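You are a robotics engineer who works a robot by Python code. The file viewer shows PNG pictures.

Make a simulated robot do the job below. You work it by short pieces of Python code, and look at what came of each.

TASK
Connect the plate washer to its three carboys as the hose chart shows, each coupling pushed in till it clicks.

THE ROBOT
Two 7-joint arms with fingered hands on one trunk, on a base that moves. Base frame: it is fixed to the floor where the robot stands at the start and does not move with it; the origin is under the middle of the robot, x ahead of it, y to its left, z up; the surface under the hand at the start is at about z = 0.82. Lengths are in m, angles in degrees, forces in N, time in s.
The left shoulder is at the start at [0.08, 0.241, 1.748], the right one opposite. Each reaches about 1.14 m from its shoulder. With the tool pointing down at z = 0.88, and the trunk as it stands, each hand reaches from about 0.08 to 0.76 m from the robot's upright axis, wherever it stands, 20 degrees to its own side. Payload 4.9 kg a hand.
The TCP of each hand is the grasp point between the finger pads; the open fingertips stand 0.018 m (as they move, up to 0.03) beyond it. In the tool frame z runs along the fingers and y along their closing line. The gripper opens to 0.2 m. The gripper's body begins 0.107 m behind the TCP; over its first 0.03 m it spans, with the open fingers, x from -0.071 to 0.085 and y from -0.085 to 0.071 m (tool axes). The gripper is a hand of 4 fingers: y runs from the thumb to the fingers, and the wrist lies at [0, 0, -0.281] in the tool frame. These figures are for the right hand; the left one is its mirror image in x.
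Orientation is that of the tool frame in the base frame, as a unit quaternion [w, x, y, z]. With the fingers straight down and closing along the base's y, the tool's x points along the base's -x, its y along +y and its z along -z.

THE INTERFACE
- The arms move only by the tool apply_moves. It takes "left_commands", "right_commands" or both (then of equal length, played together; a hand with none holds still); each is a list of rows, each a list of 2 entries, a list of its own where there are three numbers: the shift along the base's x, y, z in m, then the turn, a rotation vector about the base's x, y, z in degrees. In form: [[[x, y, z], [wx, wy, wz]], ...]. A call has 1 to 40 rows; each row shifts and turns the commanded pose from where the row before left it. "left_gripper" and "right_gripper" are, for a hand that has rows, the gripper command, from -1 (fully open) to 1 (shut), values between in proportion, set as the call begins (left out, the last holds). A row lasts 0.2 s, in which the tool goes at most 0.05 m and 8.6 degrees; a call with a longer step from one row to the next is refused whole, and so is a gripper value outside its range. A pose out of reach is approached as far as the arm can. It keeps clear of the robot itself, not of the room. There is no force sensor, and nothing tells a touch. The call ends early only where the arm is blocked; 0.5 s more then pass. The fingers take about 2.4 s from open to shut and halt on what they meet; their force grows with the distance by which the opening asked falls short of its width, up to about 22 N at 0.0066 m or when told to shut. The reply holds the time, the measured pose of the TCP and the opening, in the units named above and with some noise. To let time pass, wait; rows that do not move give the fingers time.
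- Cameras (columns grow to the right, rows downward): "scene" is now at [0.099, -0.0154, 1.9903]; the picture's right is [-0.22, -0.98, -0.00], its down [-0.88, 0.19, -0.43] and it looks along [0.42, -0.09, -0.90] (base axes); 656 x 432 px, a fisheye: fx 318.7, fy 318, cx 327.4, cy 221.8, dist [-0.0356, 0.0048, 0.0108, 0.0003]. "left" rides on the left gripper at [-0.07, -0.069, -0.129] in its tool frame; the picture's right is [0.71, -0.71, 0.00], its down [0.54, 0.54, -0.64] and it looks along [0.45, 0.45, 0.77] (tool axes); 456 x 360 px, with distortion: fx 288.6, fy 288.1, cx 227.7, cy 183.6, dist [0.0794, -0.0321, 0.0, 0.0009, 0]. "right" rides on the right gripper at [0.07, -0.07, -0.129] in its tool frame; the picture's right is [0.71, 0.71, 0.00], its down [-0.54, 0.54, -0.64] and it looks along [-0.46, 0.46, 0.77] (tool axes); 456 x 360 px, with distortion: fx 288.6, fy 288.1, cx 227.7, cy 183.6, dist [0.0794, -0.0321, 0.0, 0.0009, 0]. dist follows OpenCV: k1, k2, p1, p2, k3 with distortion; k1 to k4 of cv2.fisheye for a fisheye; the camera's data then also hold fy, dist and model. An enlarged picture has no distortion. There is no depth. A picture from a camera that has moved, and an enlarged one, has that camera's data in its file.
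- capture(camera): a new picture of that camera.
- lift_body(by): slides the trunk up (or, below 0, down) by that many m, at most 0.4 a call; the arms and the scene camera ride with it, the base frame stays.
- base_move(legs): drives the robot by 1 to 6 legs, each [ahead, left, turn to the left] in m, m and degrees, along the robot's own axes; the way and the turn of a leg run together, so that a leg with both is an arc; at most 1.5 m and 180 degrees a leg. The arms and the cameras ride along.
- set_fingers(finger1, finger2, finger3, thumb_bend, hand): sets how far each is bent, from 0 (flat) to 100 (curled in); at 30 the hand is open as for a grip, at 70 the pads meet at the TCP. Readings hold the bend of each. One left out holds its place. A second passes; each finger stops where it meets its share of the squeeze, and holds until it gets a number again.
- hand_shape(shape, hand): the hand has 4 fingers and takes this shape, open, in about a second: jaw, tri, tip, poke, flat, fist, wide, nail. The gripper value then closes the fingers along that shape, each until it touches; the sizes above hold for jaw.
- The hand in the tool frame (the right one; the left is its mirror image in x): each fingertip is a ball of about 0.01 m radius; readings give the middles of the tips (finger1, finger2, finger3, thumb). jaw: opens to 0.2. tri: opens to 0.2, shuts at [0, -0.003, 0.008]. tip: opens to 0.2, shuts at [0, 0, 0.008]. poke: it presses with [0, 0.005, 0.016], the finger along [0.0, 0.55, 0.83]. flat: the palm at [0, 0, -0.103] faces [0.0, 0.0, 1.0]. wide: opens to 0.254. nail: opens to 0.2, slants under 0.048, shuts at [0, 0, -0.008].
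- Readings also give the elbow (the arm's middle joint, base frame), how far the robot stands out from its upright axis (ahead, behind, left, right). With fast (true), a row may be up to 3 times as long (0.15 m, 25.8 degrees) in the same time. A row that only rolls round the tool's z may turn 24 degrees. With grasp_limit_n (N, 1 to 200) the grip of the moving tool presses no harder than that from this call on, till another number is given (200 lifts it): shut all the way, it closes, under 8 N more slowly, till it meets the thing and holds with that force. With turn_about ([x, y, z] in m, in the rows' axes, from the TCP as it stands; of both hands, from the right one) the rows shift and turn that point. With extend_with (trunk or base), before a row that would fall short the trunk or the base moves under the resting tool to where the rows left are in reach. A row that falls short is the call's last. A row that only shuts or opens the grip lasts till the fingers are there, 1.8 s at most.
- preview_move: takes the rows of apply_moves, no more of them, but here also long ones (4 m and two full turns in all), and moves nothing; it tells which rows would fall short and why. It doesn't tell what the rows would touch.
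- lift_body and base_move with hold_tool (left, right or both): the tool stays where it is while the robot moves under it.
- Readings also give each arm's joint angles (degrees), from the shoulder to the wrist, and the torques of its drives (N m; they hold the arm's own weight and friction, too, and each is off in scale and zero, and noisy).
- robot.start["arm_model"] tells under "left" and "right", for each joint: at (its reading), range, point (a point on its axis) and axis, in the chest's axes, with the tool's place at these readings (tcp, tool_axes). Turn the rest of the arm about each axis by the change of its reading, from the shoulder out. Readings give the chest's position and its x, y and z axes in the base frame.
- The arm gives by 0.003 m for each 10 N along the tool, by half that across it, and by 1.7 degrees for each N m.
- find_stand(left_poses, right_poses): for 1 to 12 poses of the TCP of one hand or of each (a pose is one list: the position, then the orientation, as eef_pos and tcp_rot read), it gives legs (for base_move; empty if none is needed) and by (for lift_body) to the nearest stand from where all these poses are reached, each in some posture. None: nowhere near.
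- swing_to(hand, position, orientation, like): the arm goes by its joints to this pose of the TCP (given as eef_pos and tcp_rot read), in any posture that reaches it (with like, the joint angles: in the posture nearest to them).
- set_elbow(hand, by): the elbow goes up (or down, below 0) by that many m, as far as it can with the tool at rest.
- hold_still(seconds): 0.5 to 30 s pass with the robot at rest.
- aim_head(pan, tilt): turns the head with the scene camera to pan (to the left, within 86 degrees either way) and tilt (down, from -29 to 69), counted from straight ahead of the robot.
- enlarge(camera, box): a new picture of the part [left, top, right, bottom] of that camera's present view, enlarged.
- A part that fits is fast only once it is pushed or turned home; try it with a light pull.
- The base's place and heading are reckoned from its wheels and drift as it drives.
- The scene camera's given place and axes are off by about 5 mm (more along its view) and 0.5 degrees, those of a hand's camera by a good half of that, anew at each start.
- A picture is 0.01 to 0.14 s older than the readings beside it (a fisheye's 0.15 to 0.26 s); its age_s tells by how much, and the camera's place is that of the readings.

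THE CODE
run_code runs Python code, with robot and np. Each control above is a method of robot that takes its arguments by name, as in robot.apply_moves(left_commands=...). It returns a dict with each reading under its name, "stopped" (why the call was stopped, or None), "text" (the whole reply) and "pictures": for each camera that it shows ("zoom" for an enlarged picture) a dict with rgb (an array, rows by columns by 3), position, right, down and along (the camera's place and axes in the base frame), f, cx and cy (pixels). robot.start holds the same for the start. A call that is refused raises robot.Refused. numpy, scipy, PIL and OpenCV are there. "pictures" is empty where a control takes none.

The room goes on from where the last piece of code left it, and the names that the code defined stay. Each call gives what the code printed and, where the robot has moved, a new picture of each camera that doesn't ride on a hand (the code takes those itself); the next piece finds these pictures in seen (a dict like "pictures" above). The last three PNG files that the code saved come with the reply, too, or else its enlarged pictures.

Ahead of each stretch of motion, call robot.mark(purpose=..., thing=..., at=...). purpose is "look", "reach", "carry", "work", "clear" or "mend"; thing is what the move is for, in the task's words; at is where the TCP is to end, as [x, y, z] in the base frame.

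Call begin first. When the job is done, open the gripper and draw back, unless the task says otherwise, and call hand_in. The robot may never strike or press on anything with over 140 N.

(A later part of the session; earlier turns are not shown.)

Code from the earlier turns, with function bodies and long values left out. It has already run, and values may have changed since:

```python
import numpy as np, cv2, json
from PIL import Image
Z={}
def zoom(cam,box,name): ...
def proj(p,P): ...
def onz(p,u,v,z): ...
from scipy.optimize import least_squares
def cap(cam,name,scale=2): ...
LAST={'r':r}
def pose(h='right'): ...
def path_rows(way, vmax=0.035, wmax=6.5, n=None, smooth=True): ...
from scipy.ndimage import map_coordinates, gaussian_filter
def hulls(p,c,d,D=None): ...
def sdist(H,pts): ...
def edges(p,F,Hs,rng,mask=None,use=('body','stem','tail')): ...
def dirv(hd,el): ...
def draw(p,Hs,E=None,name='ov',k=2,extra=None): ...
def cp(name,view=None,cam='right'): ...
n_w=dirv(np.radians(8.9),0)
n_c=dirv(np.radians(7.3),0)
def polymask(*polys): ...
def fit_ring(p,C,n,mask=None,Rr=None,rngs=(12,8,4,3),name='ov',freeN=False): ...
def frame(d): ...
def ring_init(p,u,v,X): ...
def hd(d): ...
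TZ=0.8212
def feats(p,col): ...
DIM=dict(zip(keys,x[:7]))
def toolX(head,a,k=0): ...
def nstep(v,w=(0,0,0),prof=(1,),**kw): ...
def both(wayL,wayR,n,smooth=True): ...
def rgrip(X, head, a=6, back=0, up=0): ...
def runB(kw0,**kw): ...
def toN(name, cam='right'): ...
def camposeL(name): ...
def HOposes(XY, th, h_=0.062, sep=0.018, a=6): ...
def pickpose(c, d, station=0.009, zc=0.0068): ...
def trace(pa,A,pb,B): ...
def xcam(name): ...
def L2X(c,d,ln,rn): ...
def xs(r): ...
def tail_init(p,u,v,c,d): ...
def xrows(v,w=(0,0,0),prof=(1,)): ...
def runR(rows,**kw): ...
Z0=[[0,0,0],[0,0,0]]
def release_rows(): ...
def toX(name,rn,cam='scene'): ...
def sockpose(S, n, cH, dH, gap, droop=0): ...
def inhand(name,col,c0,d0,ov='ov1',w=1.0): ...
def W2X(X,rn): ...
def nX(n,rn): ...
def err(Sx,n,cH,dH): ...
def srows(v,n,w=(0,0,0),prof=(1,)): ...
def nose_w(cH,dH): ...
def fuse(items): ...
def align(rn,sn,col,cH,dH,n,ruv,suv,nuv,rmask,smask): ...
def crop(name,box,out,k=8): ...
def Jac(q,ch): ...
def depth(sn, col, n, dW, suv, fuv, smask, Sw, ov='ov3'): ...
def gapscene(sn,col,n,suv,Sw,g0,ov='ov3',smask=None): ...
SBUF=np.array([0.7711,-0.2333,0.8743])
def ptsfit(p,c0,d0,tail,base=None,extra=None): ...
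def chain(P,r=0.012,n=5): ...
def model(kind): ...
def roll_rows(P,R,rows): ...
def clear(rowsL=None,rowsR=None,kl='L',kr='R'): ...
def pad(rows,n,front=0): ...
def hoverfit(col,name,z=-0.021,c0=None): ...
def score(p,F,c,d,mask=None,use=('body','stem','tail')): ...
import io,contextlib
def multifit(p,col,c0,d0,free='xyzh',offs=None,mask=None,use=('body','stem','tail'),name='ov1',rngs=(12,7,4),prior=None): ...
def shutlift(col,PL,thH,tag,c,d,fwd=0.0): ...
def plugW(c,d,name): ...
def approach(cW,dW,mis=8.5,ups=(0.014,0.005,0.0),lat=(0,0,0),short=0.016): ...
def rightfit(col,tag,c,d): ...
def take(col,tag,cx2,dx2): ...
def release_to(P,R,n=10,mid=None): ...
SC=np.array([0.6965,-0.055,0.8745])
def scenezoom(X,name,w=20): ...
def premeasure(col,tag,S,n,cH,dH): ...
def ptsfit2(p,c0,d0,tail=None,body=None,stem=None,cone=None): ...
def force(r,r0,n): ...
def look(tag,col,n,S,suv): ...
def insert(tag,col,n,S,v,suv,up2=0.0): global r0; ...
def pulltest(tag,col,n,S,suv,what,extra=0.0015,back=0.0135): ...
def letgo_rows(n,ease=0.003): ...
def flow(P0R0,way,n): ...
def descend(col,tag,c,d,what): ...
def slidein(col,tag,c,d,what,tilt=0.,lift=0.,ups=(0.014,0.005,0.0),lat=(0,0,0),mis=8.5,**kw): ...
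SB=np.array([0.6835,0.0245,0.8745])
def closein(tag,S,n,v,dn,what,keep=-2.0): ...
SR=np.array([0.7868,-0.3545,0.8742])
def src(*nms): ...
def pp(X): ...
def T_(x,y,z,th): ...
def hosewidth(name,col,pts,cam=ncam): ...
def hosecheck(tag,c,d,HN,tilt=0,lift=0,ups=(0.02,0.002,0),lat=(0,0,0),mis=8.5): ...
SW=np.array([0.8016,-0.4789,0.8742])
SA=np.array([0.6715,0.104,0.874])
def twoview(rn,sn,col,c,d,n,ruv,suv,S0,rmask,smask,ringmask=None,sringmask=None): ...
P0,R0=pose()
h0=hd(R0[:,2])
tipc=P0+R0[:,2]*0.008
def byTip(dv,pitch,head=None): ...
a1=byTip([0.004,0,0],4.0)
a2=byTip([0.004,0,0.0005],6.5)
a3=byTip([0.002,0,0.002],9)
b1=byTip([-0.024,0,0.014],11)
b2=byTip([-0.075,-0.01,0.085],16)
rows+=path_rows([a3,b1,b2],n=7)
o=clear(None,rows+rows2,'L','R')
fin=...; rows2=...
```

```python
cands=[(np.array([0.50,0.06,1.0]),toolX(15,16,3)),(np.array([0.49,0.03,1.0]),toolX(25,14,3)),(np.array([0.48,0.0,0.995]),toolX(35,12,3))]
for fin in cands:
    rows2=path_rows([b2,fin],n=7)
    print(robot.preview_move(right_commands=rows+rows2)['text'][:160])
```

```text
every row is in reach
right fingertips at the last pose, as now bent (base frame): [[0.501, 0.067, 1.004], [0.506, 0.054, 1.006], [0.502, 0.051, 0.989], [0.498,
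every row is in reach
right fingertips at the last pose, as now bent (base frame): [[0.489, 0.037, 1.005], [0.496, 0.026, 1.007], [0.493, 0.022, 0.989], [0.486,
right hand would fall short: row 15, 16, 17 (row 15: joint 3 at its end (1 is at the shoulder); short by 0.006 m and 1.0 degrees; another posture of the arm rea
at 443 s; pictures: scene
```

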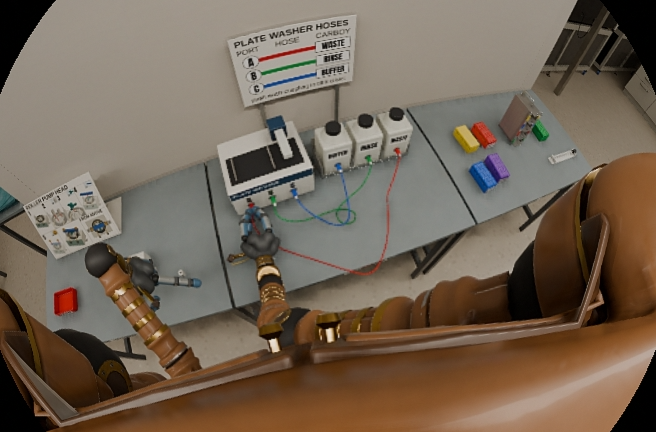

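```python
fin=cands[0]; rows2=path_rows([b2,fin],n=6)
robot.mark(purpose='clear',thing='red coupling in port A let go; hands drawn back and opened',at=fin[0].tolist())
r=runR(rows,right_gripper=0.66); print(r['stopped'],r['right_joint angles'],r['right_elbow'])
cap('right','end1')
```

```text
t 448.8 [63.0, 63.0, 63.0, 63.0] tips [[-0.0001, 0.0185, 0.0198], [-0.0004, -0.0197, 0.019], [-0.0001, -0.0186, -0.019], [0.0003, 0.0194, -0.0192]] open 0.0337 TCP [0.5572, 0.077, 0.9654] tau [-0.42, -1.17, 0.77, 13.37, -1.72, 0.24, 0.13] 
None [57.8, 11.2, -128.5, 86.9, 111.4, 62.2, -41.5] [0.1413, -0.3219, 1.1549]
at 449 s; pictures: scene, end1.png
```

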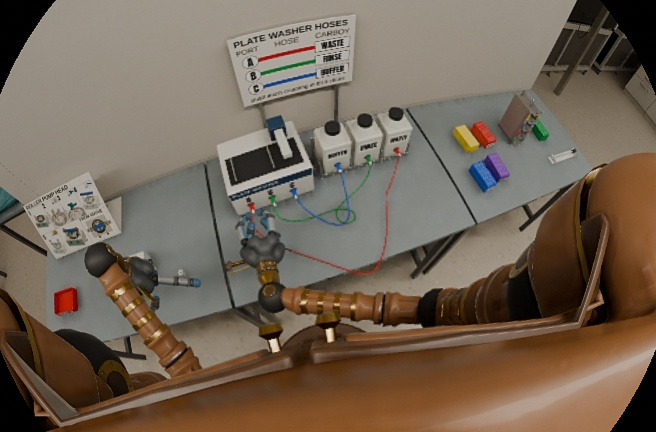

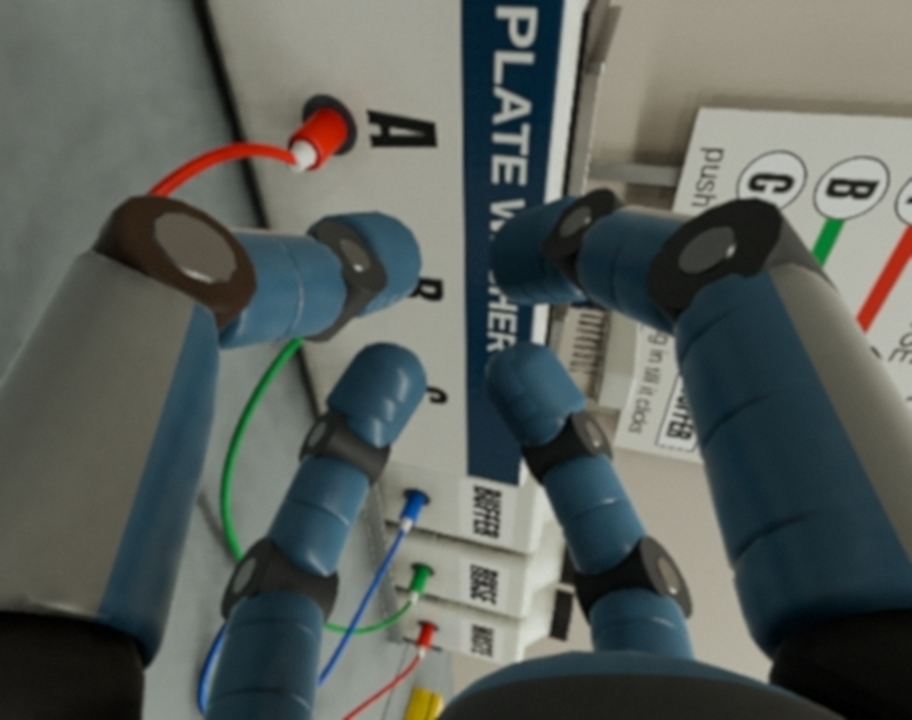

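```python
fin=(np.array([0.495,0.02,1.02]),toolX(15,18,3)); rows2=path_rows([pose(),fin],n=8)
t=robot.preview_move(right_commands=rows2)['text']; print(t[:200])
if t.startswith('every'):
    robot.mark(purpose='clear',thing='hands drawn back from the washer and opened',at=fin[0].tolist())
    r=runB(dict(left_commands=[Z0]*12,right_commands=rows2+[Z0]*4),left_gripper=-1,right_gripper=-1)
    scenezoom(np.array([0.66,-0.19,0.86]),'end2',w=185); scenezoom(np.array([0.68,0.025,0.874]),'end3',w=62); scenezoom(np.array([0.785,-0.355,0.874]),'end4',w=72)
```

```text
every row is in reach
right fingertips at the last pose, as now bent (base frame): [[0.503, 0.042, 1.035], [0.512, 0.005, 1.035], [0.501, 0.002, 0.999], [0.491, 0.039, 0.999]]
t 451.5 stopped None pos [0.3709, 0.4126, 1.0096] rot [0.0, 0.708, 0.706, 0.0] bend [0.0, 30.0, 0.0, 30.0] open 0.2001
 tips [[-0.1462, -0.0002, -0.0134], [-0.0005, 0.1105, 0.0082], [0.1454, 0.0, -0.0149], [0.0007, -0.1097, 0.0081]]
 q [5.8, -10.5, 27.8, 124.8, 5.6, -115.3, -31.1] tau [0.68, 7.47, 3.32, 10.96, -0.02, 0.23, 0.21] chest [0.0047, -0.0461, 1.5991]
t 451.5 stopped None pos [0.4952, 0.019, 1.0203] rot [0.154, 0.701, 0.405, 0.566] bend [30.0, 30.0, 30.0, 31.0] open 0.1984
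 tips [[0.1105, -0.0006, 0.0077], [-0.0001, 0.11, 0.008], [-0.11, -0.0008, 0.0075], [0.0006, -0.11, 0.0082]]
 q [58.2, 32.0, -144.7, 109.1, 124.6, 72.0, -43.0] tau [-0.28, 5.3, 4.81, 12.72, -1.93, 0.1, 0.17] chest [0.0047, -0.0461, 1.5991]
at 451 s; pictures: scene, end2.png, end3.png, end4.png
```

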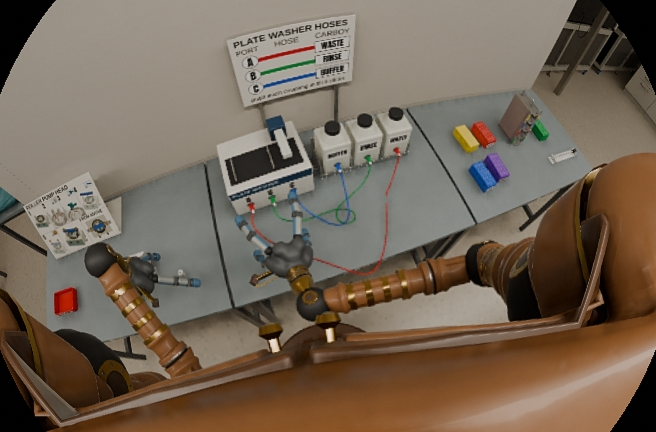

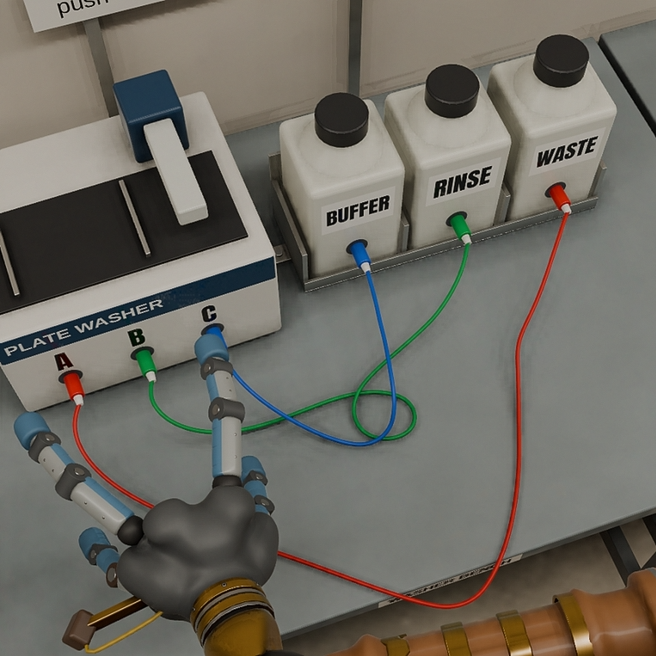

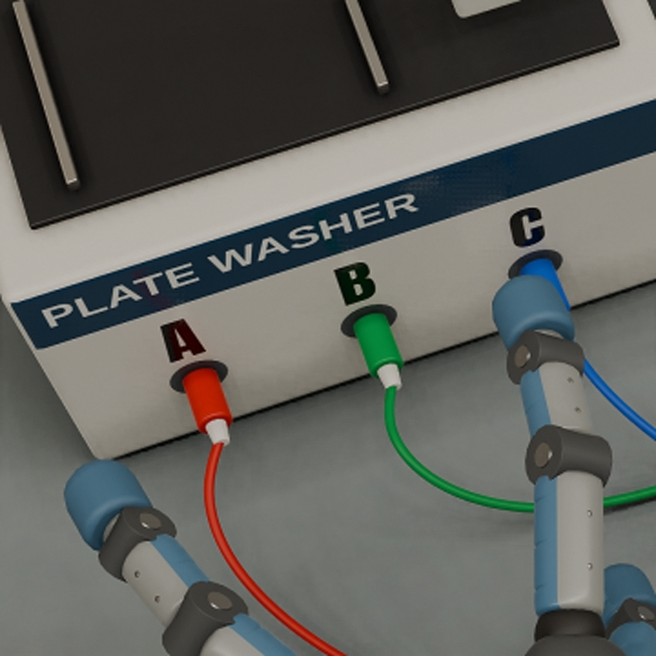

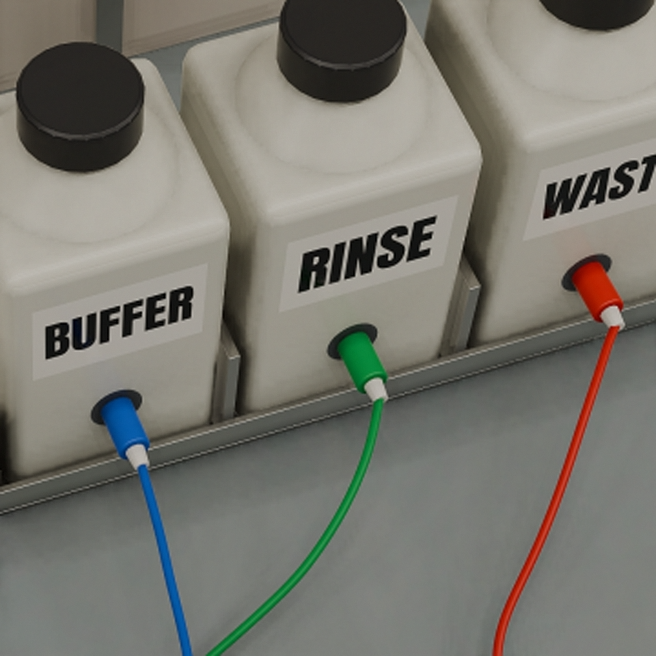

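```python
for nm,pic,col,n,px,S in [('A','end3','red',n_w,(199,376),SA),('B','end3','green',n_w,(369,320),SB),('C','end3','blue',n_w,(535,266),SC),('BUFFER','end4','blue',n_c,(117,407),SBUF),('RINSE','end4','green',n_c,(352,341),SR),('WASTE','end4','red',n_c,(586,272),SW)]:
    with contextlib.redirect_stdout(io.StringIO()): g=gapscene(pic,col,n,px,np.array(S),0)
    print(nm,col,'gap %.1f mm'%(g*1000))
P_,R_=pose(); T=P_+np.array(LAST['r']['right_fingertips'])@R_.T; print('nearest right tip to a coupling',min(np.linalg.norm(t_-(S-n_w*0.036)) for t_ in T for S in(SA,SB,SC)).round(3),'lowest tip over bench',(T[:,2].min()-TZ).round(3))
pc=cp('end2',cam='scene'); print('hose bow',onz(pc,455,606,TZ),'edge',onz(pc,440,586,TZ))
zoom('scene',[220,5,365,115],'chart')
p0=robot.start['pictures']['scene']; p1=robot.capture(camera='scene')['pictures']['scene']
def top(p):
    xs_,ys_=np.meshgrid(np.linspace(1.15,0.25,450),np.linspace(1.0,-1.2,1100),indexing='ij'); X=np.stack([xs_.ravel(),ys_.ravel(),np.full(xs_.size,TZ+0.01)],1)
    uv=proj(p,X).astype(np.float32).reshape(450,1100,2); return cv2.remap(np.asarray(p['rgb']).astype(np.uint8),uv[...,0],uv[...,1],cv2.INTER_CUBIC)
Image.fromarray(np.vstack([top(p0),top(p1)])).save('cmp.png')
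```

```text
A red gap 0.7 mm
B green gap 1.2 mm
C blue gap 1.1 mm
BUFFER blue gap 0.2 mm
RINSE green gap 0.7 mm
WASTE red gap -0.0 mm
nearest right tip to a coupling 0.177 lowest tip over bench 0.123
hose bow [ 0.3571 -0.2434  0.8212] edge [ 0.3807 -0.2339  0.8212]
at 451 s; pictures: chart.png, cmp.png
```

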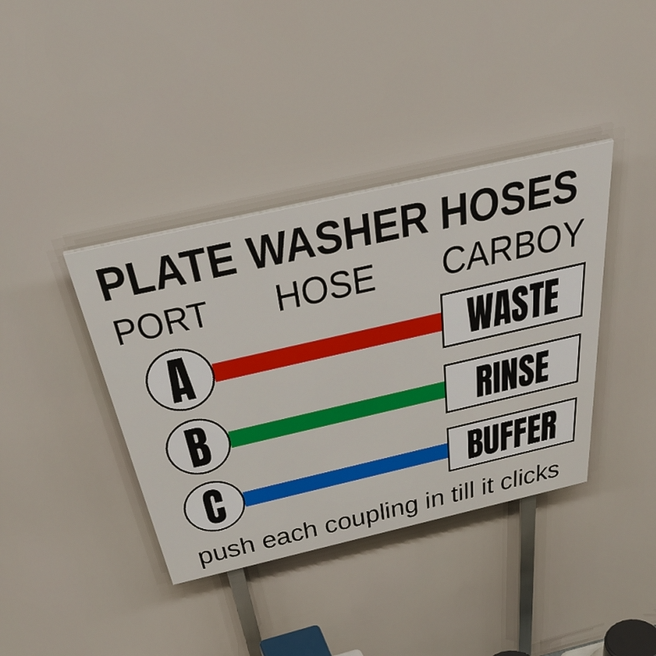

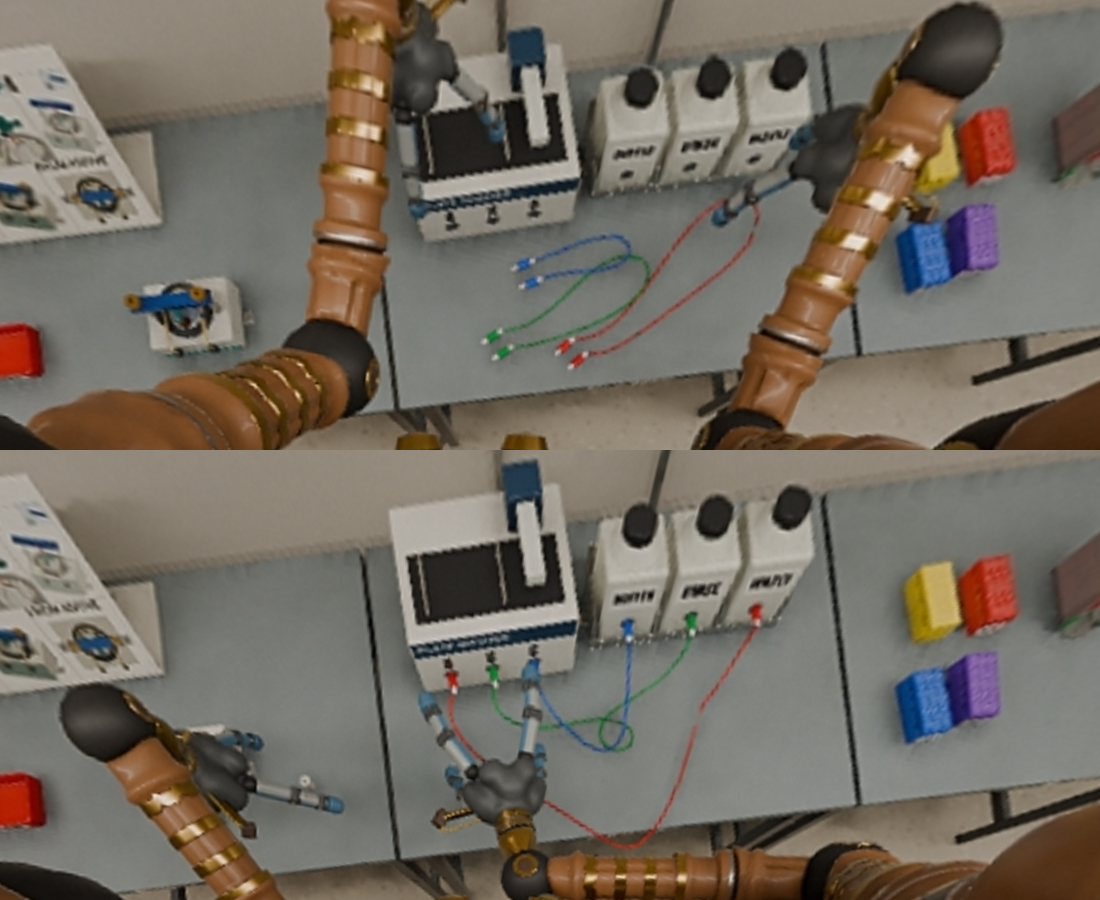

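```python
tiles=[]
for nm,col,n,S in [('A','red',n_w,SA),('B','green',n_w,SB),('C','blue',n_w,SC),('BUFFER','blue',n_c,SBUF),('RINSE','green',n_c,SR),('WASTE','red',n_c,SW)]:
    S=np.array(S); scenezoom(S,'f'+nm); ps=cp('f'+nm,cam='scene'); u0=proj(ps,S); I=np.asarray(ps['rgb']).astype(float).max(2); best=None
    ax=proj(ps,S-n*0.01)-u0; ax/=np.linalg.norm(ax); Fm=frame(n); ang=np.linspace(0,2*np.pi,72,endpoint=False); circ=np.outer(np.cos(ang),Fm[:,1])+np.outer(np.sin(ang),Fm[:,2])
    for du in np.arange(-14,14,1.):
        for dv in np.arange(-14,14,1.):
            a=proj(ps,S+circ*0.0115)+[du,dv]; b=proj(ps,S+circ*0.0150)+[du,dv]; k=(a-u0-[du,dv])@ax<3
            s=np.mean(map_coordinates(I,b[k].T[::-1],order=1)-map_coordinates(I,a[k].T[::-1],order=1))
            if best is None or s>best[0]: best=(s,u0+[du,dv])
    print(nm,np.round(best[1],1),end=' '); g=gapscene('f'+nm,col,n,best[1],S,0)
    u,v_=[int(x) for x in best[1]]; tiles.append(np.asarray(Image.open('f'+nm+'.png').convert('RGB').crop((u-45,v_-30,u+55,v_+80)).resize((400,440),Image.LANCZOS)))
Image.fromarray(np.vstack([np.hstack(tiles[:3]),np.hstack(tiles[3:])])).save('six.png')
```

```text
A [368.2 327.1] ring [0.6708 0.1025 0.8796] dhead 0.00 med 0.10 n 39 range 1.1360
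body-to-wall gap 0.0008 ring px [369.7 326.7]
B [362.2 323.9] ring [0.686  0.0242 0.8753] dhead 0.00 med 0.10 n 39 range 1.1392
body-to-wall gap 0.0013 ring px [360.8 324.2]
C [359.8 331.7] ring [ 0.6995 -0.0549  0.8738] dhead 0.00 med 0.11 n 39 range 1.1446
body-to-wall gap 0.0011 ring px [361.6 331. ]
BUFFER [360.9 328.6] ring [ 0.7723 -0.2335  0.8772] dhead 0.00 med 0.12 n 39 range 1.1950
body-to-wall gap 0.0003 ring px [362.  327.8]
RINSE [360.9 337.3] ring [ 0.7864 -0.3545  0.8765] dhead 0.00 med 0.12 n 38 range 1.2271
body-to-wall gap 0.0007 ring px [361.7 336.9]
WASTE [360.2 332.3] ring [ 0.8057 -0.4804  0.8723] dhead 0.00 med 0.12 n 37 range 1.2773
body-to-wall gap 0.0001 ring px [360.8 331.7]
at 451 s; pictures: fRINSE.png, fWASTE.png, six.png
```

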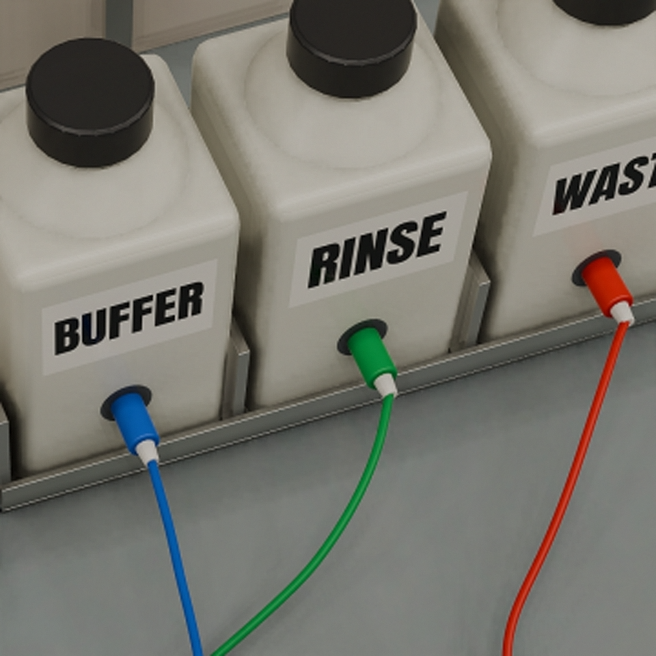

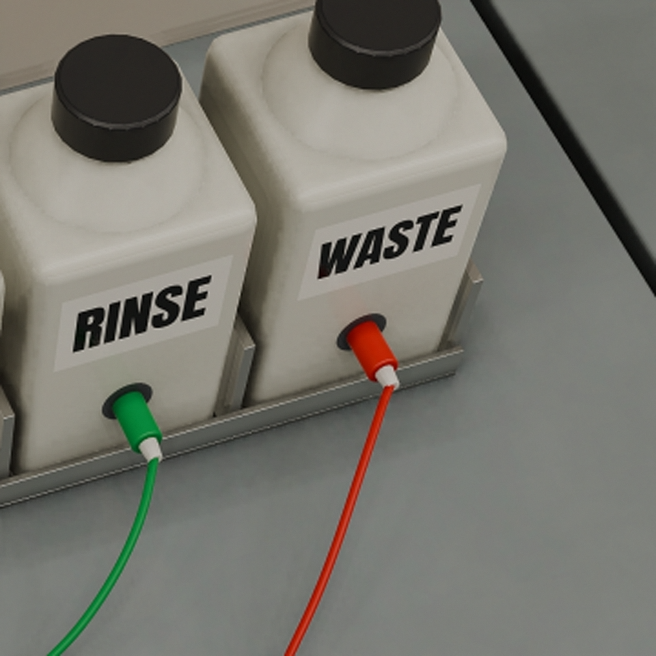

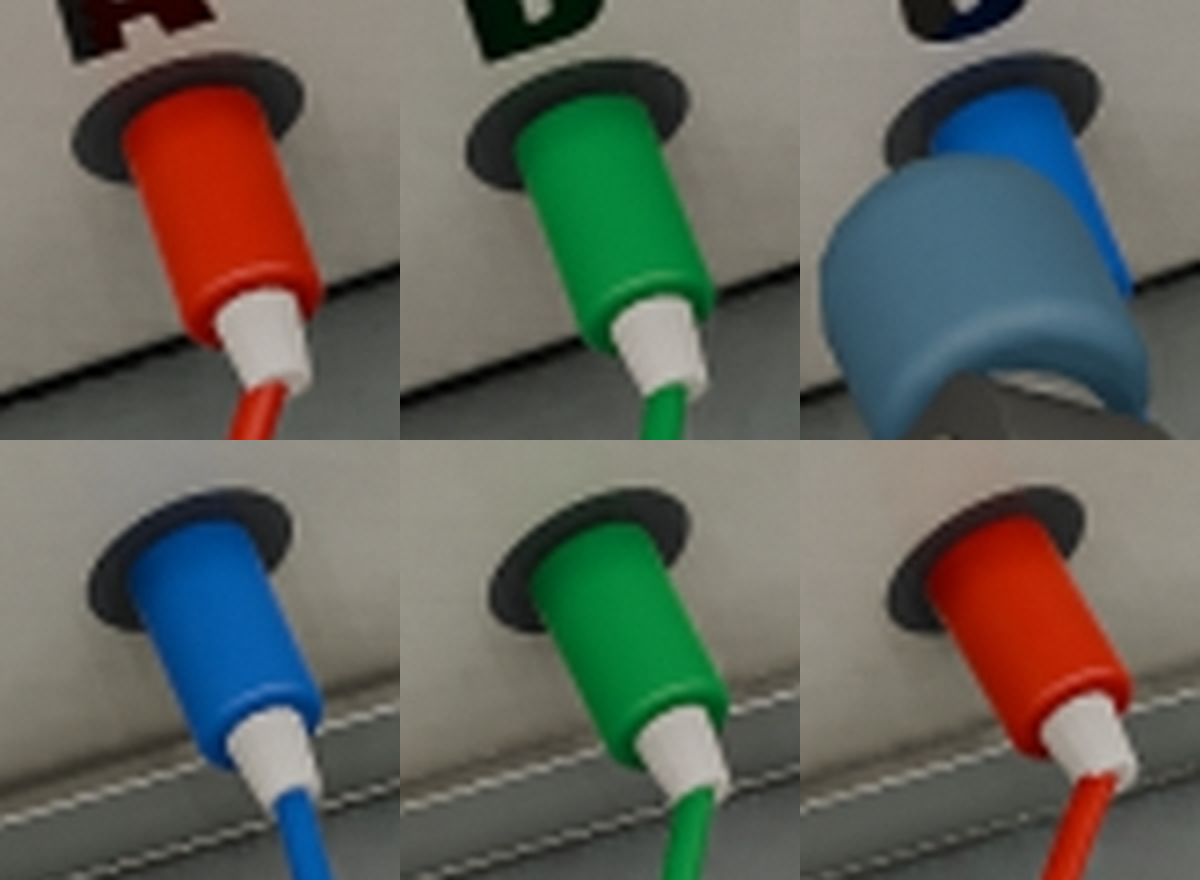

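```python
cap('right','fr'); q=cp('fr',cam='right')
for nm,S in [('A',SA),('B',SB),('C',SC),('BUFFER',SBUF),('RINSE',SR),('WASTE',SW)]:
    u,v_=proj(q,np.array(S)-n_w*0.012); print(nm,np.round([u,v_]))
for nm,S in [('A',SA),('B',SB)]:
    u,v_=proj(q,np.array(S)-n_w*0.012); zoom('right',[u-30,v_-24,u+30,v_+24],'fr'+nm)
```

```text
A [149.  12.]
B [158.  92.]
C [165. 152.]
BUFFER [186. 231.]
RINSE [188. 275.]
WASTE [189. 313.]
Traceback (most recent call last):
  File "code245", line 5, in <module>
    u,v_=proj(q,np.array(S)-n_w*0.012); zoom('right',[u-30,v_-24,u+30,v_+24],'fr'+nm)
                                        ~~~~^^^^^^^^^^^^^^^^^^^^^^^^^^^^^^^^^^^^^^^^^
  File "code3", line 3, in zoom
    r=robot.enlarge(camera=cam,box=[int(b) for b in box]); p=r['pictures']['zoom']; Z[name]=p; save(p,name+'.png'); return p
Refused: -12 is not a number from 0 to 360
at 451 s; pictures: fr.png
```

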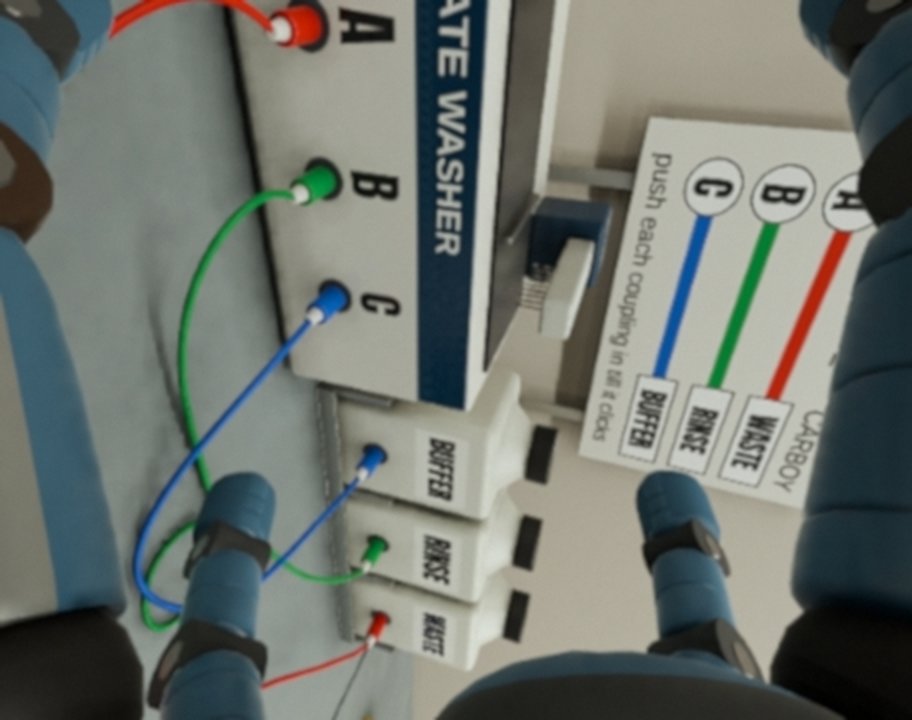

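```python
def seated(nm,col,n,S,suv):
    S=np.array(S); u,v_=proj(q,S-n*0.012); t=max(0,v_-24); zoom('right',[u-30,t,u+30,t+48],'fr'+nm)
    p=cp('fr'+nm,cam='right'); ps=cp('f'+nm,cam='scene'); Fm=frame(n); ang=np.linspace(0,2*np.pi,72,endpoint=False); circ=np.outer(np.cos(ang),Fm[:,1])+np.outer(np.sin(ang),Fm[:,2]); cams=[]
    for k,(pp_,R_) in enumerate(((p,30),(ps,12))):
        I=np.asarray(pp_['rgb']).astype(float).max(2); u0=proj(pp_,S); ax=proj(pp_,S-n*0.01)-u0; ax/=np.linalg.norm(ax); best=None
        a0=proj(pp_,S+circ*0.0115); b0=proj(pp_,S+circ*0.0150); kk=(a0-u0)@ax<3
        for du in np.arange(-R_,R_,1.):
            for dv in np.arange(-R_,R_,1.):
                s=np.mean(map_coordinates(I,(b0[kk]+[du,dv]).T[::-1],order=1,mode='nearest')-map_coordinates(I,(a0[kk]+[du,dv]).T[::-1],order=1,mode='nearest'))
                if best is None or s>best[0]: best=(s,u0+[du,dv])
        uv=best[1]
        with contextlib.redirect_stdout(io.StringIO()): Sf=fit_ring(pp_,ring_init(pp_,*uv,S),n,mask=lambda pts,k=None:(pts-uv)@ax<(18 if pp_ is p else 7),name=None,rngs=(5,3,2))
        pp_=dict(pp_); pp_['position']=pp_['position']+(S-(Sf if k==0 and abs(np.linalg.norm(Sf-S))<0.01 else ring_init(pp_,*proj(pp_,Sf),S))); cams.append(pp_)
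    FF=[feats(x,col) for x in cams]; un=lambda x:(x[:3],dirv(x[3]*50,x[4]*50)); x=np.r_[S-n*(DIM['Lb']/2+0.0004),np.arctan2(n[1],n[0])/50,0.02/50]
    mk=[None,(lambda pts,k=None:pts[:,1]<suv[1]+6) if nm=='C' else None]
    for rg in((10,5),(6,3),(4,2),(3,2)):
        E=[edges(c_,F,hulls(c_,*un(x)),g_,m,('body','tail')) for c_,F,g_,m in zip(cams,FF,rg,mk)]
        def f(x): return np.concatenate([sdist(hulls(c_,*un(x))[k],e) for c_,Eq in zip(cams,E) for k,e in Eq.items() if len(e)])
        s=least_squares(f,x,x_scale=1e-4,loss='soft_l1',f_scale=.5,max_nfev=40); x=s.x
    c_,d_=un(x); fr=(c_+d_*DIM['Lb']/2-S)@Fm; dd=d_@Fm
    print(nm,'front face centre: gap %.2f left %.2f up %.2f mm; yaw %.1f nose-up %.1f; med %.2f'%(-fr[0]*1000,fr[1]*1000,fr[2]*1000,hd(dd),np.degrees(np.arcsin(dd[2])),np.median(np.abs(s.fun))))
    draw(cams[0],hulls(cams[0],c_,d_).values(),E[0].values(),'t'); return np.asarray(Image.open('t.png').convert('RGB').resize((456,360),Image.LANCZOS))
tl=[seated(*a) for a in [('A','red',n_w,SA,(370,327)),('B','green',n_w,SB,(361,324)),('C','blue',n_w,SC,(362,331)),('BUFFER','blue',n_c,SBUF,(362,328)),('RINSE','green',n_c,SR,(362,337)),('WASTE','red',n_c,SW,(361,332))]]
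Image.fromarray(np.vstack([np.hstack(tl[:3]),np.hstack(tl[3:])])).save('six.png')
```

```text
A front face centre: gap 2.48 left 0.01 up 1.52 mm; yaw 1.3 nose-up -2.5; med 0.63
B front face centre: gap 1.12 left 0.11 up 0.57 mm; yaw 1.5 nose-up 0.6; med 0.28
C front face centre: gap 1.05 left 0.36 up 0.73 mm; yaw 2.0 nose-up 1.0; med 0.29
BUFFER front face centre: gap -0.05 left 0.37 up 0.22 mm; yaw 0.5 nose-up 0.1; med 0.25
RINSE front face centre: gap 0.40 left 0.29 up 0.21 mm; yaw 0.3 nose-up 0.1; med 0.32
WASTE front face centre: gap 0.07 left 0.33 up 0.37 mm; yaw 0.4 nose-up -1.1; med 0.26
at 451 s; pictures: frWASTE.png, t.png, six.png
```

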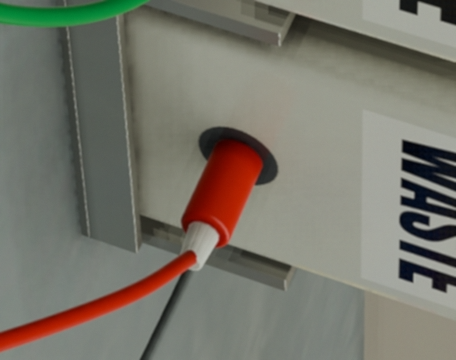

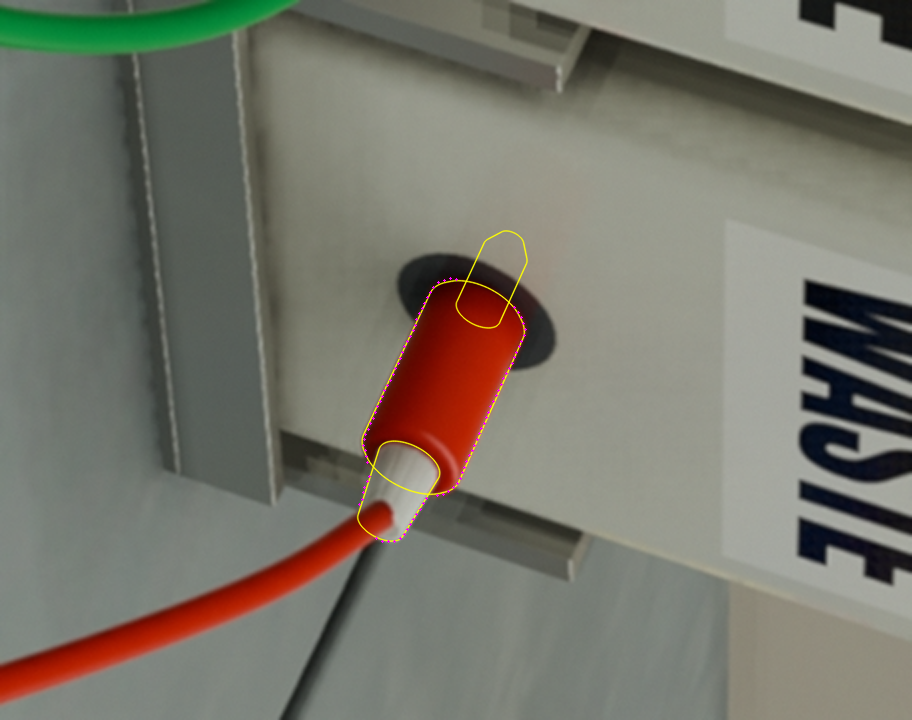

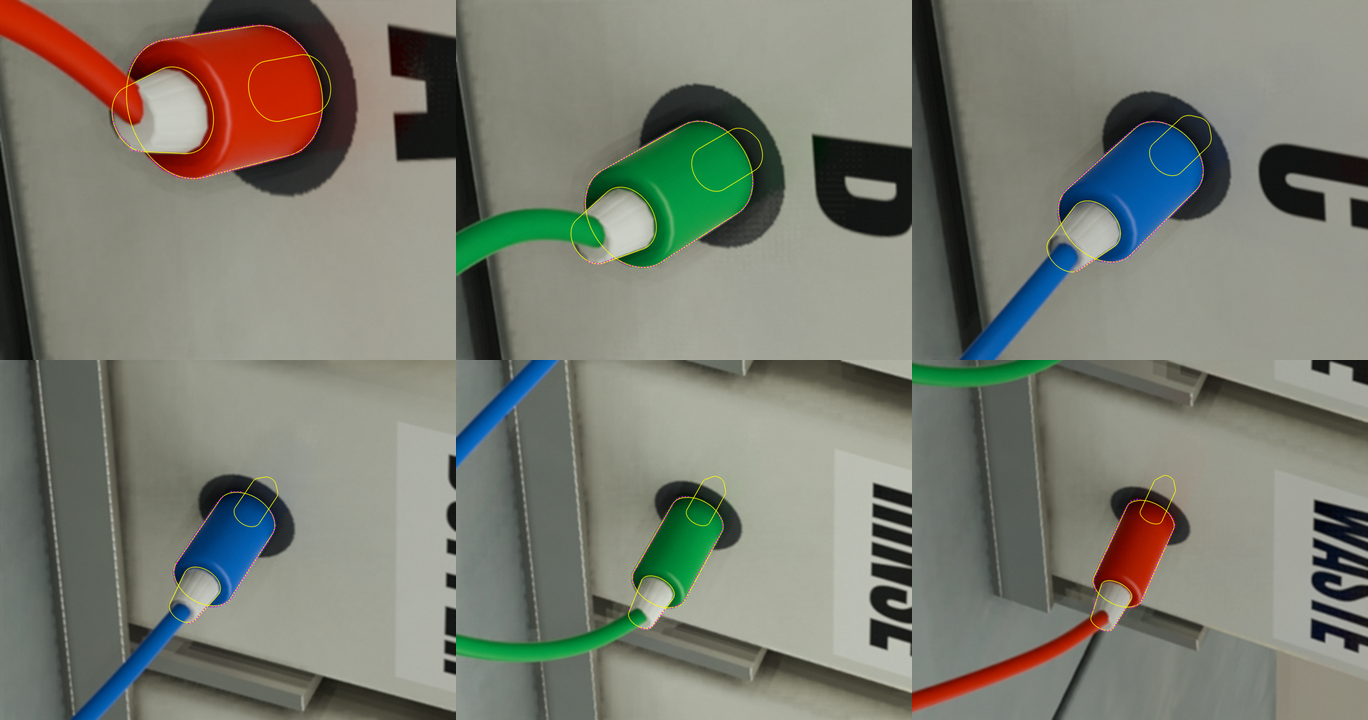

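```python
sm=polymask([(308,385),(325,362),(350,352),(366,356),(371,345),(385,338),(425,340),(520,420),(300,450)])
rm2=polymask([(0,60),(130,43),(165,52),(195,66),(214,85),(232,68),(275,52),(375,26),(456,15),(456,360),(0,360)])
for tg,px in(('r2p2',(364,325)),('r2p3',(365,328))):
    print(tg)
    nx=nX(n_w,tg+'R'); c0=np.array([0.016,-0.0003,0]); d0=dirv(np.radians(3),0)
    c_,d_,Sx,nx,vv=twoview(tg+'R',tg+'S','red',c0,d0,n_w,(208,88),px,c0+d0*0.0135,rm2,sm,ringmask=lambda pts,k=None:rm2(pts)&(pts[:,1]>2),sringmask=lambda pts,k=None:pts[:,1]<px[1]+2)
    print('front centre (gap,left,up) mm',np.round((c_+d_*DIM['Lb']/2-Sx)@frame(nx)*[-1000,1000,1000],2))
rows_=[]
for nm,px in(('r2p2S',(364.3,325.2)),('r2p3S',(365.1,328)),('fA',(369.7,326.7))):
    I=np.asarray(Z[nm]['rgb']).astype(np.uint8); Mx=np.array([[1/8,0,px[0]-32],[0,1/8,px[1]-22]]); rows_.append(cv2.warpAffine(I,Mx,(512,480),flags=cv2.INTER_CUBIC|cv2.WARP_INVERSE_MAP))
Image.fromarray(np.hstack(rows_)).save('cmpA.png')
```

```text
r2p2
ring [ 0.029  -0.0011 -0.0004] dhead 0.00 med 0.26 n 62 range 0.1937
ring [ 0.0306 -0.0016  0.0019] dhead 0.00 med 0.12 n 38 range 1.1421
fit [ 0.0166 -0.0018 -0.0003] head 4.7 el 2.0 med 0.38 sd [0.06 0.06 0.12 0.34 0.77] [{'body': 14}, {'body': 21, 'stem': 4}]
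socket from nose: gap -0.0136 left -0.0006 up -0.0001 | plug vs axis: head 1.4 el -1.7
front centre (gap,left,up) mm [-0.56  0.33  0.49]
r2p3
ring [ 0.0281  0.0006 -0.0007] dhead 0.00 med 0.25 n 54 range 0.1921
ring [ 0.0335  0.0005 -0.0007] dhead 0.00 med 0.01 n 38 range 1.1436
fit [ 0.0157 -0.0007 -0.0006] head 7.8 el 2.3 med 0.32 sd [0.08 0.08 0.12 0.43 0.8 ] [{'body': 19}, {'body': 17, 'stem': 6}]
socket from nose: gap -0.0135 left -0.0015 up -0.0003 | plug vs axis: head 4.5 el -1.3
front centre (gap,left,up) mm [-0.49  0.46  0.62]
at 451 s; pictures: ov1.png, ov2.png, cmpA.png
```

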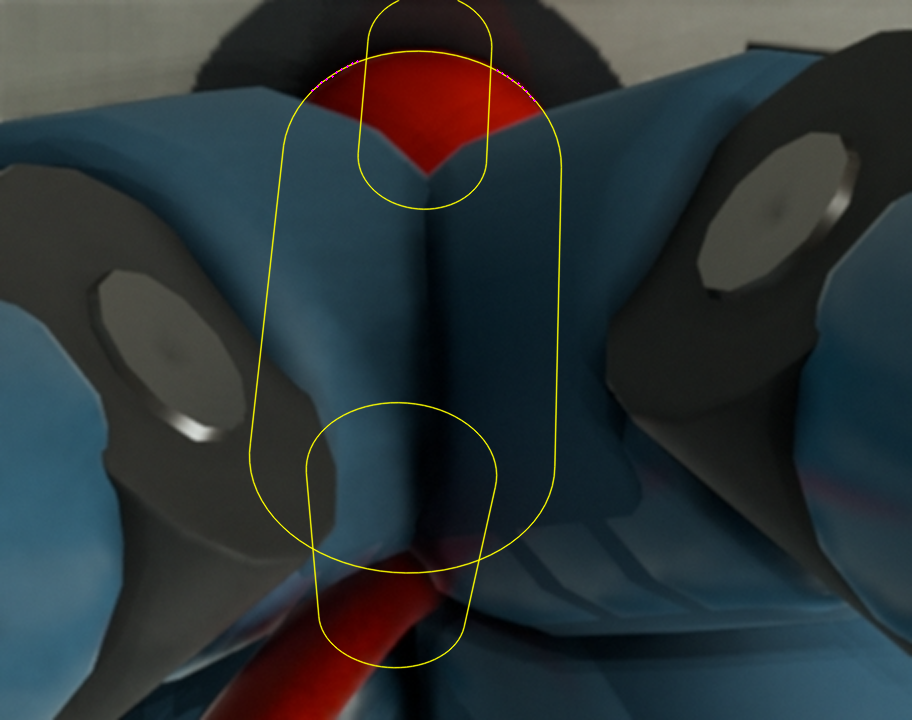

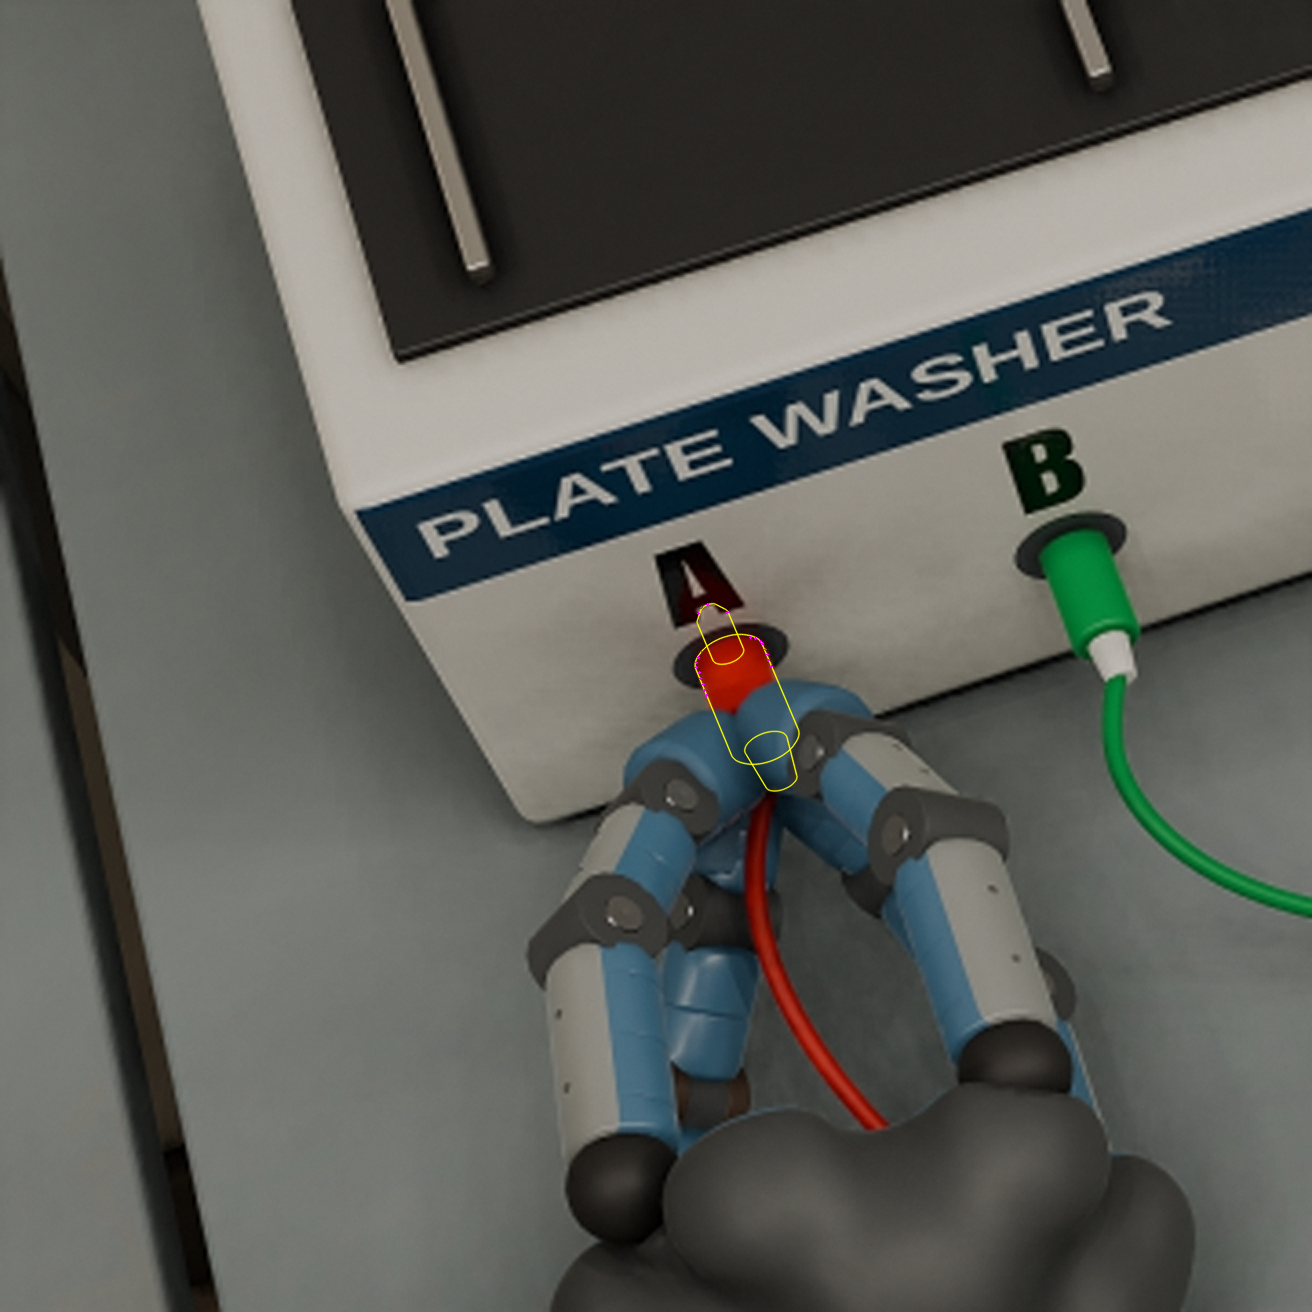

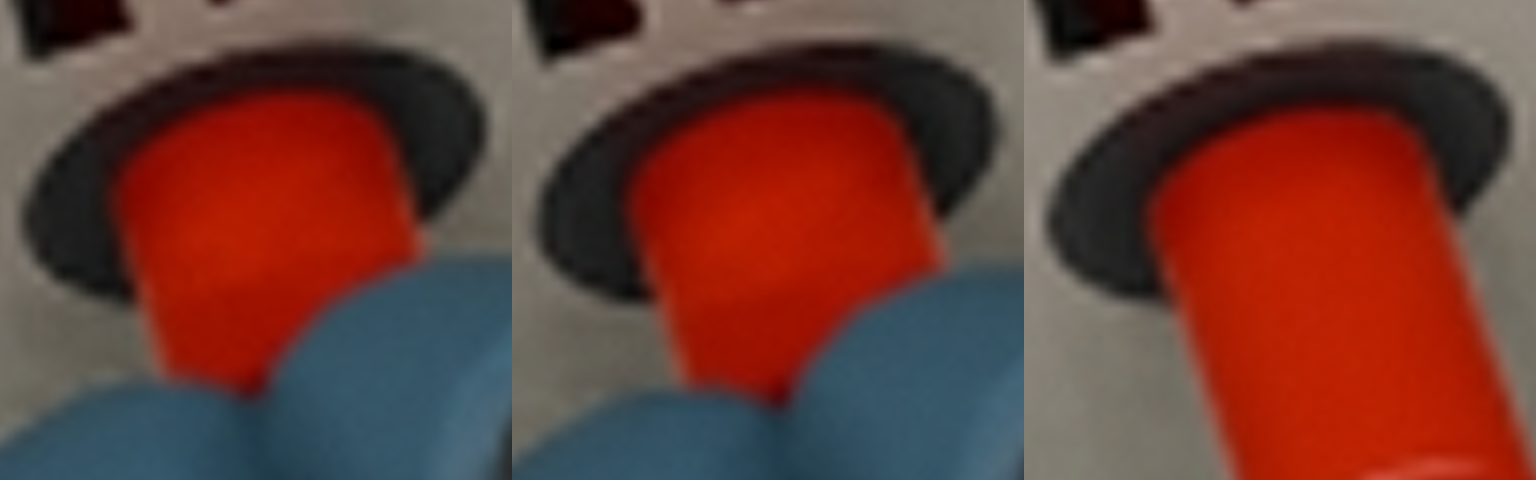

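```python
def autogap(name,col,n,S):
    S=np.array(S); ps=cp(name,cam='scene'); u0=proj(ps,S); I=np.asarray(ps['rgb']).astype(float).max(2)
    if not(45<u0[0]<I.shape[1]-45 and 40<u0[1]<I.shape[0]-40): return None
    ax=proj(ps,S-n*0.01)-u0; ax/=np.linalg.norm(ax); Fm=frame(n); ang=np.linspace(0,2*np.pi,60,endpoint=False); circ=np.outer(np.cos(ang),Fm[:,1])+np.outer(np.sin(ang),Fm[:,2])
    a0=proj(ps,S+circ*0.0115); b0=proj(ps,S+circ*0.0150); k=(a0-u0)@ax<2; g=np.arange(-16,16.1,1.); D=np.stack(np.meshgrid(g,g),-1).reshape(-1,1,2)
    sc=(map_coordinates(I,(b0[k]+D).transpose(2,0,1)[::-1],order=1,mode='nearest')-map_coordinates(I,(a0[k]+D).transpose(2,0,1)[::-1],order=1,mode='nearest')); s=np.percentile(sc,25,axis=1); i=int(np.argmax(s))
    if s[i]<25: return None
    uv=u0+D[i,0]; px=np.asarray(ps['rgb'])[int(uv[1]+ax[1]*2),int(uv[0]+ax[0]*2)].astype(float); kk={'red':0,'green':1,'blue':2}[col]
    if px[kk]<1.4*np.delete(px,kk).max() : return None
    with contextlib.redirect_stdout(io.StringIO()): return gapscene(name,col,n,uv,S,0)
names=[k for k,p in Z.items() if isinstance(p,dict) and 'position' in p and p['position'][2]>1.7 and p['f']>1500]
for nm,col,n,S in [('BUFFER','blue',n_c,SBUF),('C','blue',n_w,SC),('B','green',n_w,SB),('RINSE','green',n_c,SR),('WASTE','red',n_c,SW),('A','red',n_w,SA)]:
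    o=[]
    for k in names:
        try: g=autogap(k,col,n,S)
        except Exception: g=None
        if g is not None: o.append('%s %.1f'%(k,g*1000))
    print(nm,':',', '.join(o))
```

```text
BUFFER : z151 0.5, z152 0.3, z154 0.1, z155 0.1, z158 0.2, z161 0.2, z168 0.2, g2o 0.1, g2p1S 0.1, g2p2S 0.1, g2p3S 0.2, g2p4S 0.2, r0d 0.3, r1y 0.3, r2d0 0.2, end4 0.2, fBUFFER 0.3, fRINSE 0.3
C : b2p2S -0.3, b2p3S -0.4, z163 0.9, z164 1.0, g1o 1.0, g1p1S 1.0, g1p2S 1.0, g1p3S 1.0, z166 1.1, end3 1.1, fB 1.1, fC 1.1
B : g1p2S -0.3, g1p3S -0.2, z166 1.2, a0 1.2, r2o0 1.2, r2o 1.2, r2p1S 1.2, r2p2S 1.2, r2p3S 1.2, end3 1.2, fA 1.2, fB 1.3, fC 1.2
RINSE : g2p3S -0.1, g2p4S -0.1, r0d 0.8, r1y 0.8, r1o0 0.6, r1o 0.7, r1p1S 0.7, r1p2S 0.7, r1p3S 0.7, r2d0 0.7, end4 0.7, fBUFFER 0.8, fRINSE 0.7, fWASTE 0.7
WASTE : r2d0 -0.0, end4 0.1, fRINSE 0.1, fWASTE 0.1
A : r2p2S -0.4, r2p3S -0.3, end3 0.7, fA 0.8, fB 0.7
at 451 s; pictures: none, as the robot has not moved
```

```python
nA=dirv(np.radians(9.8),0); FA=frame(nA); SAm=np.array([0.6713,0.103,0.8737])
G=SAm-nA*(0.001+0.013+0.0085)
way=[rgrip(G+FA@[-0.085,0.0,0.085],9.8,a=14),rgrip(G+FA@[-0.045,0.003,0.022],9.8,a=11),rgrip(G+FA@[-0.019,0.001,0.003],9.8,a=9.5)]
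rowsR=path_rows([pose()]+way[:1],n=7)+path_rows(way,n=8)
rowsR=path_rows([pose()]+way,n=16)
o=clear(None,rowsR,'L','R'); print(np.round(o[:,4],3)); print(np.round([x[0][2] for x in roll_rows(*pose(),rowsR)],3))
t=robot.preview_move(right_commands=rowsR+srows([0.026,0,-0.003],nA))['text']; print(t[:400])
print(robot.start['arm_model']['right']['joints'] if 'joints' in robot.start['arm_model']['right'] else list(robot.start['arm_model']['right'].keys()))
```

```text
min clearance hands 0.089  L-washer 0.301  R-washer 0.025  L-bench 0.184  R-bench 0.001 at rows [ 8  0 16  0 16]
[0.153 0.149 0.143 0.134 0.125 0.116 0.107 0.098 0.088 0.075 0.062 0.048
 0.034 0.022 0.012 0.005 0.001]
[1.02  1.017 1.011 1.003 0.995 0.986 0.978 0.969 0.96  0.948 0.935 0.922
 0.909 0.897 0.888 0.882 0.878]
every row is in reach
right fingertips at the last pose, as now bent (base frame): [[0.654, 0.181, 0.95], [0.681, 0.028, 0.95], [0.656, 0.024, 0.796], [0.629, 0.177, 0.796]]
['at', 'range', 'point', 'axis', 'slides', 'tcp', 'tool_axes']
at 451 s; pictures: scene
```

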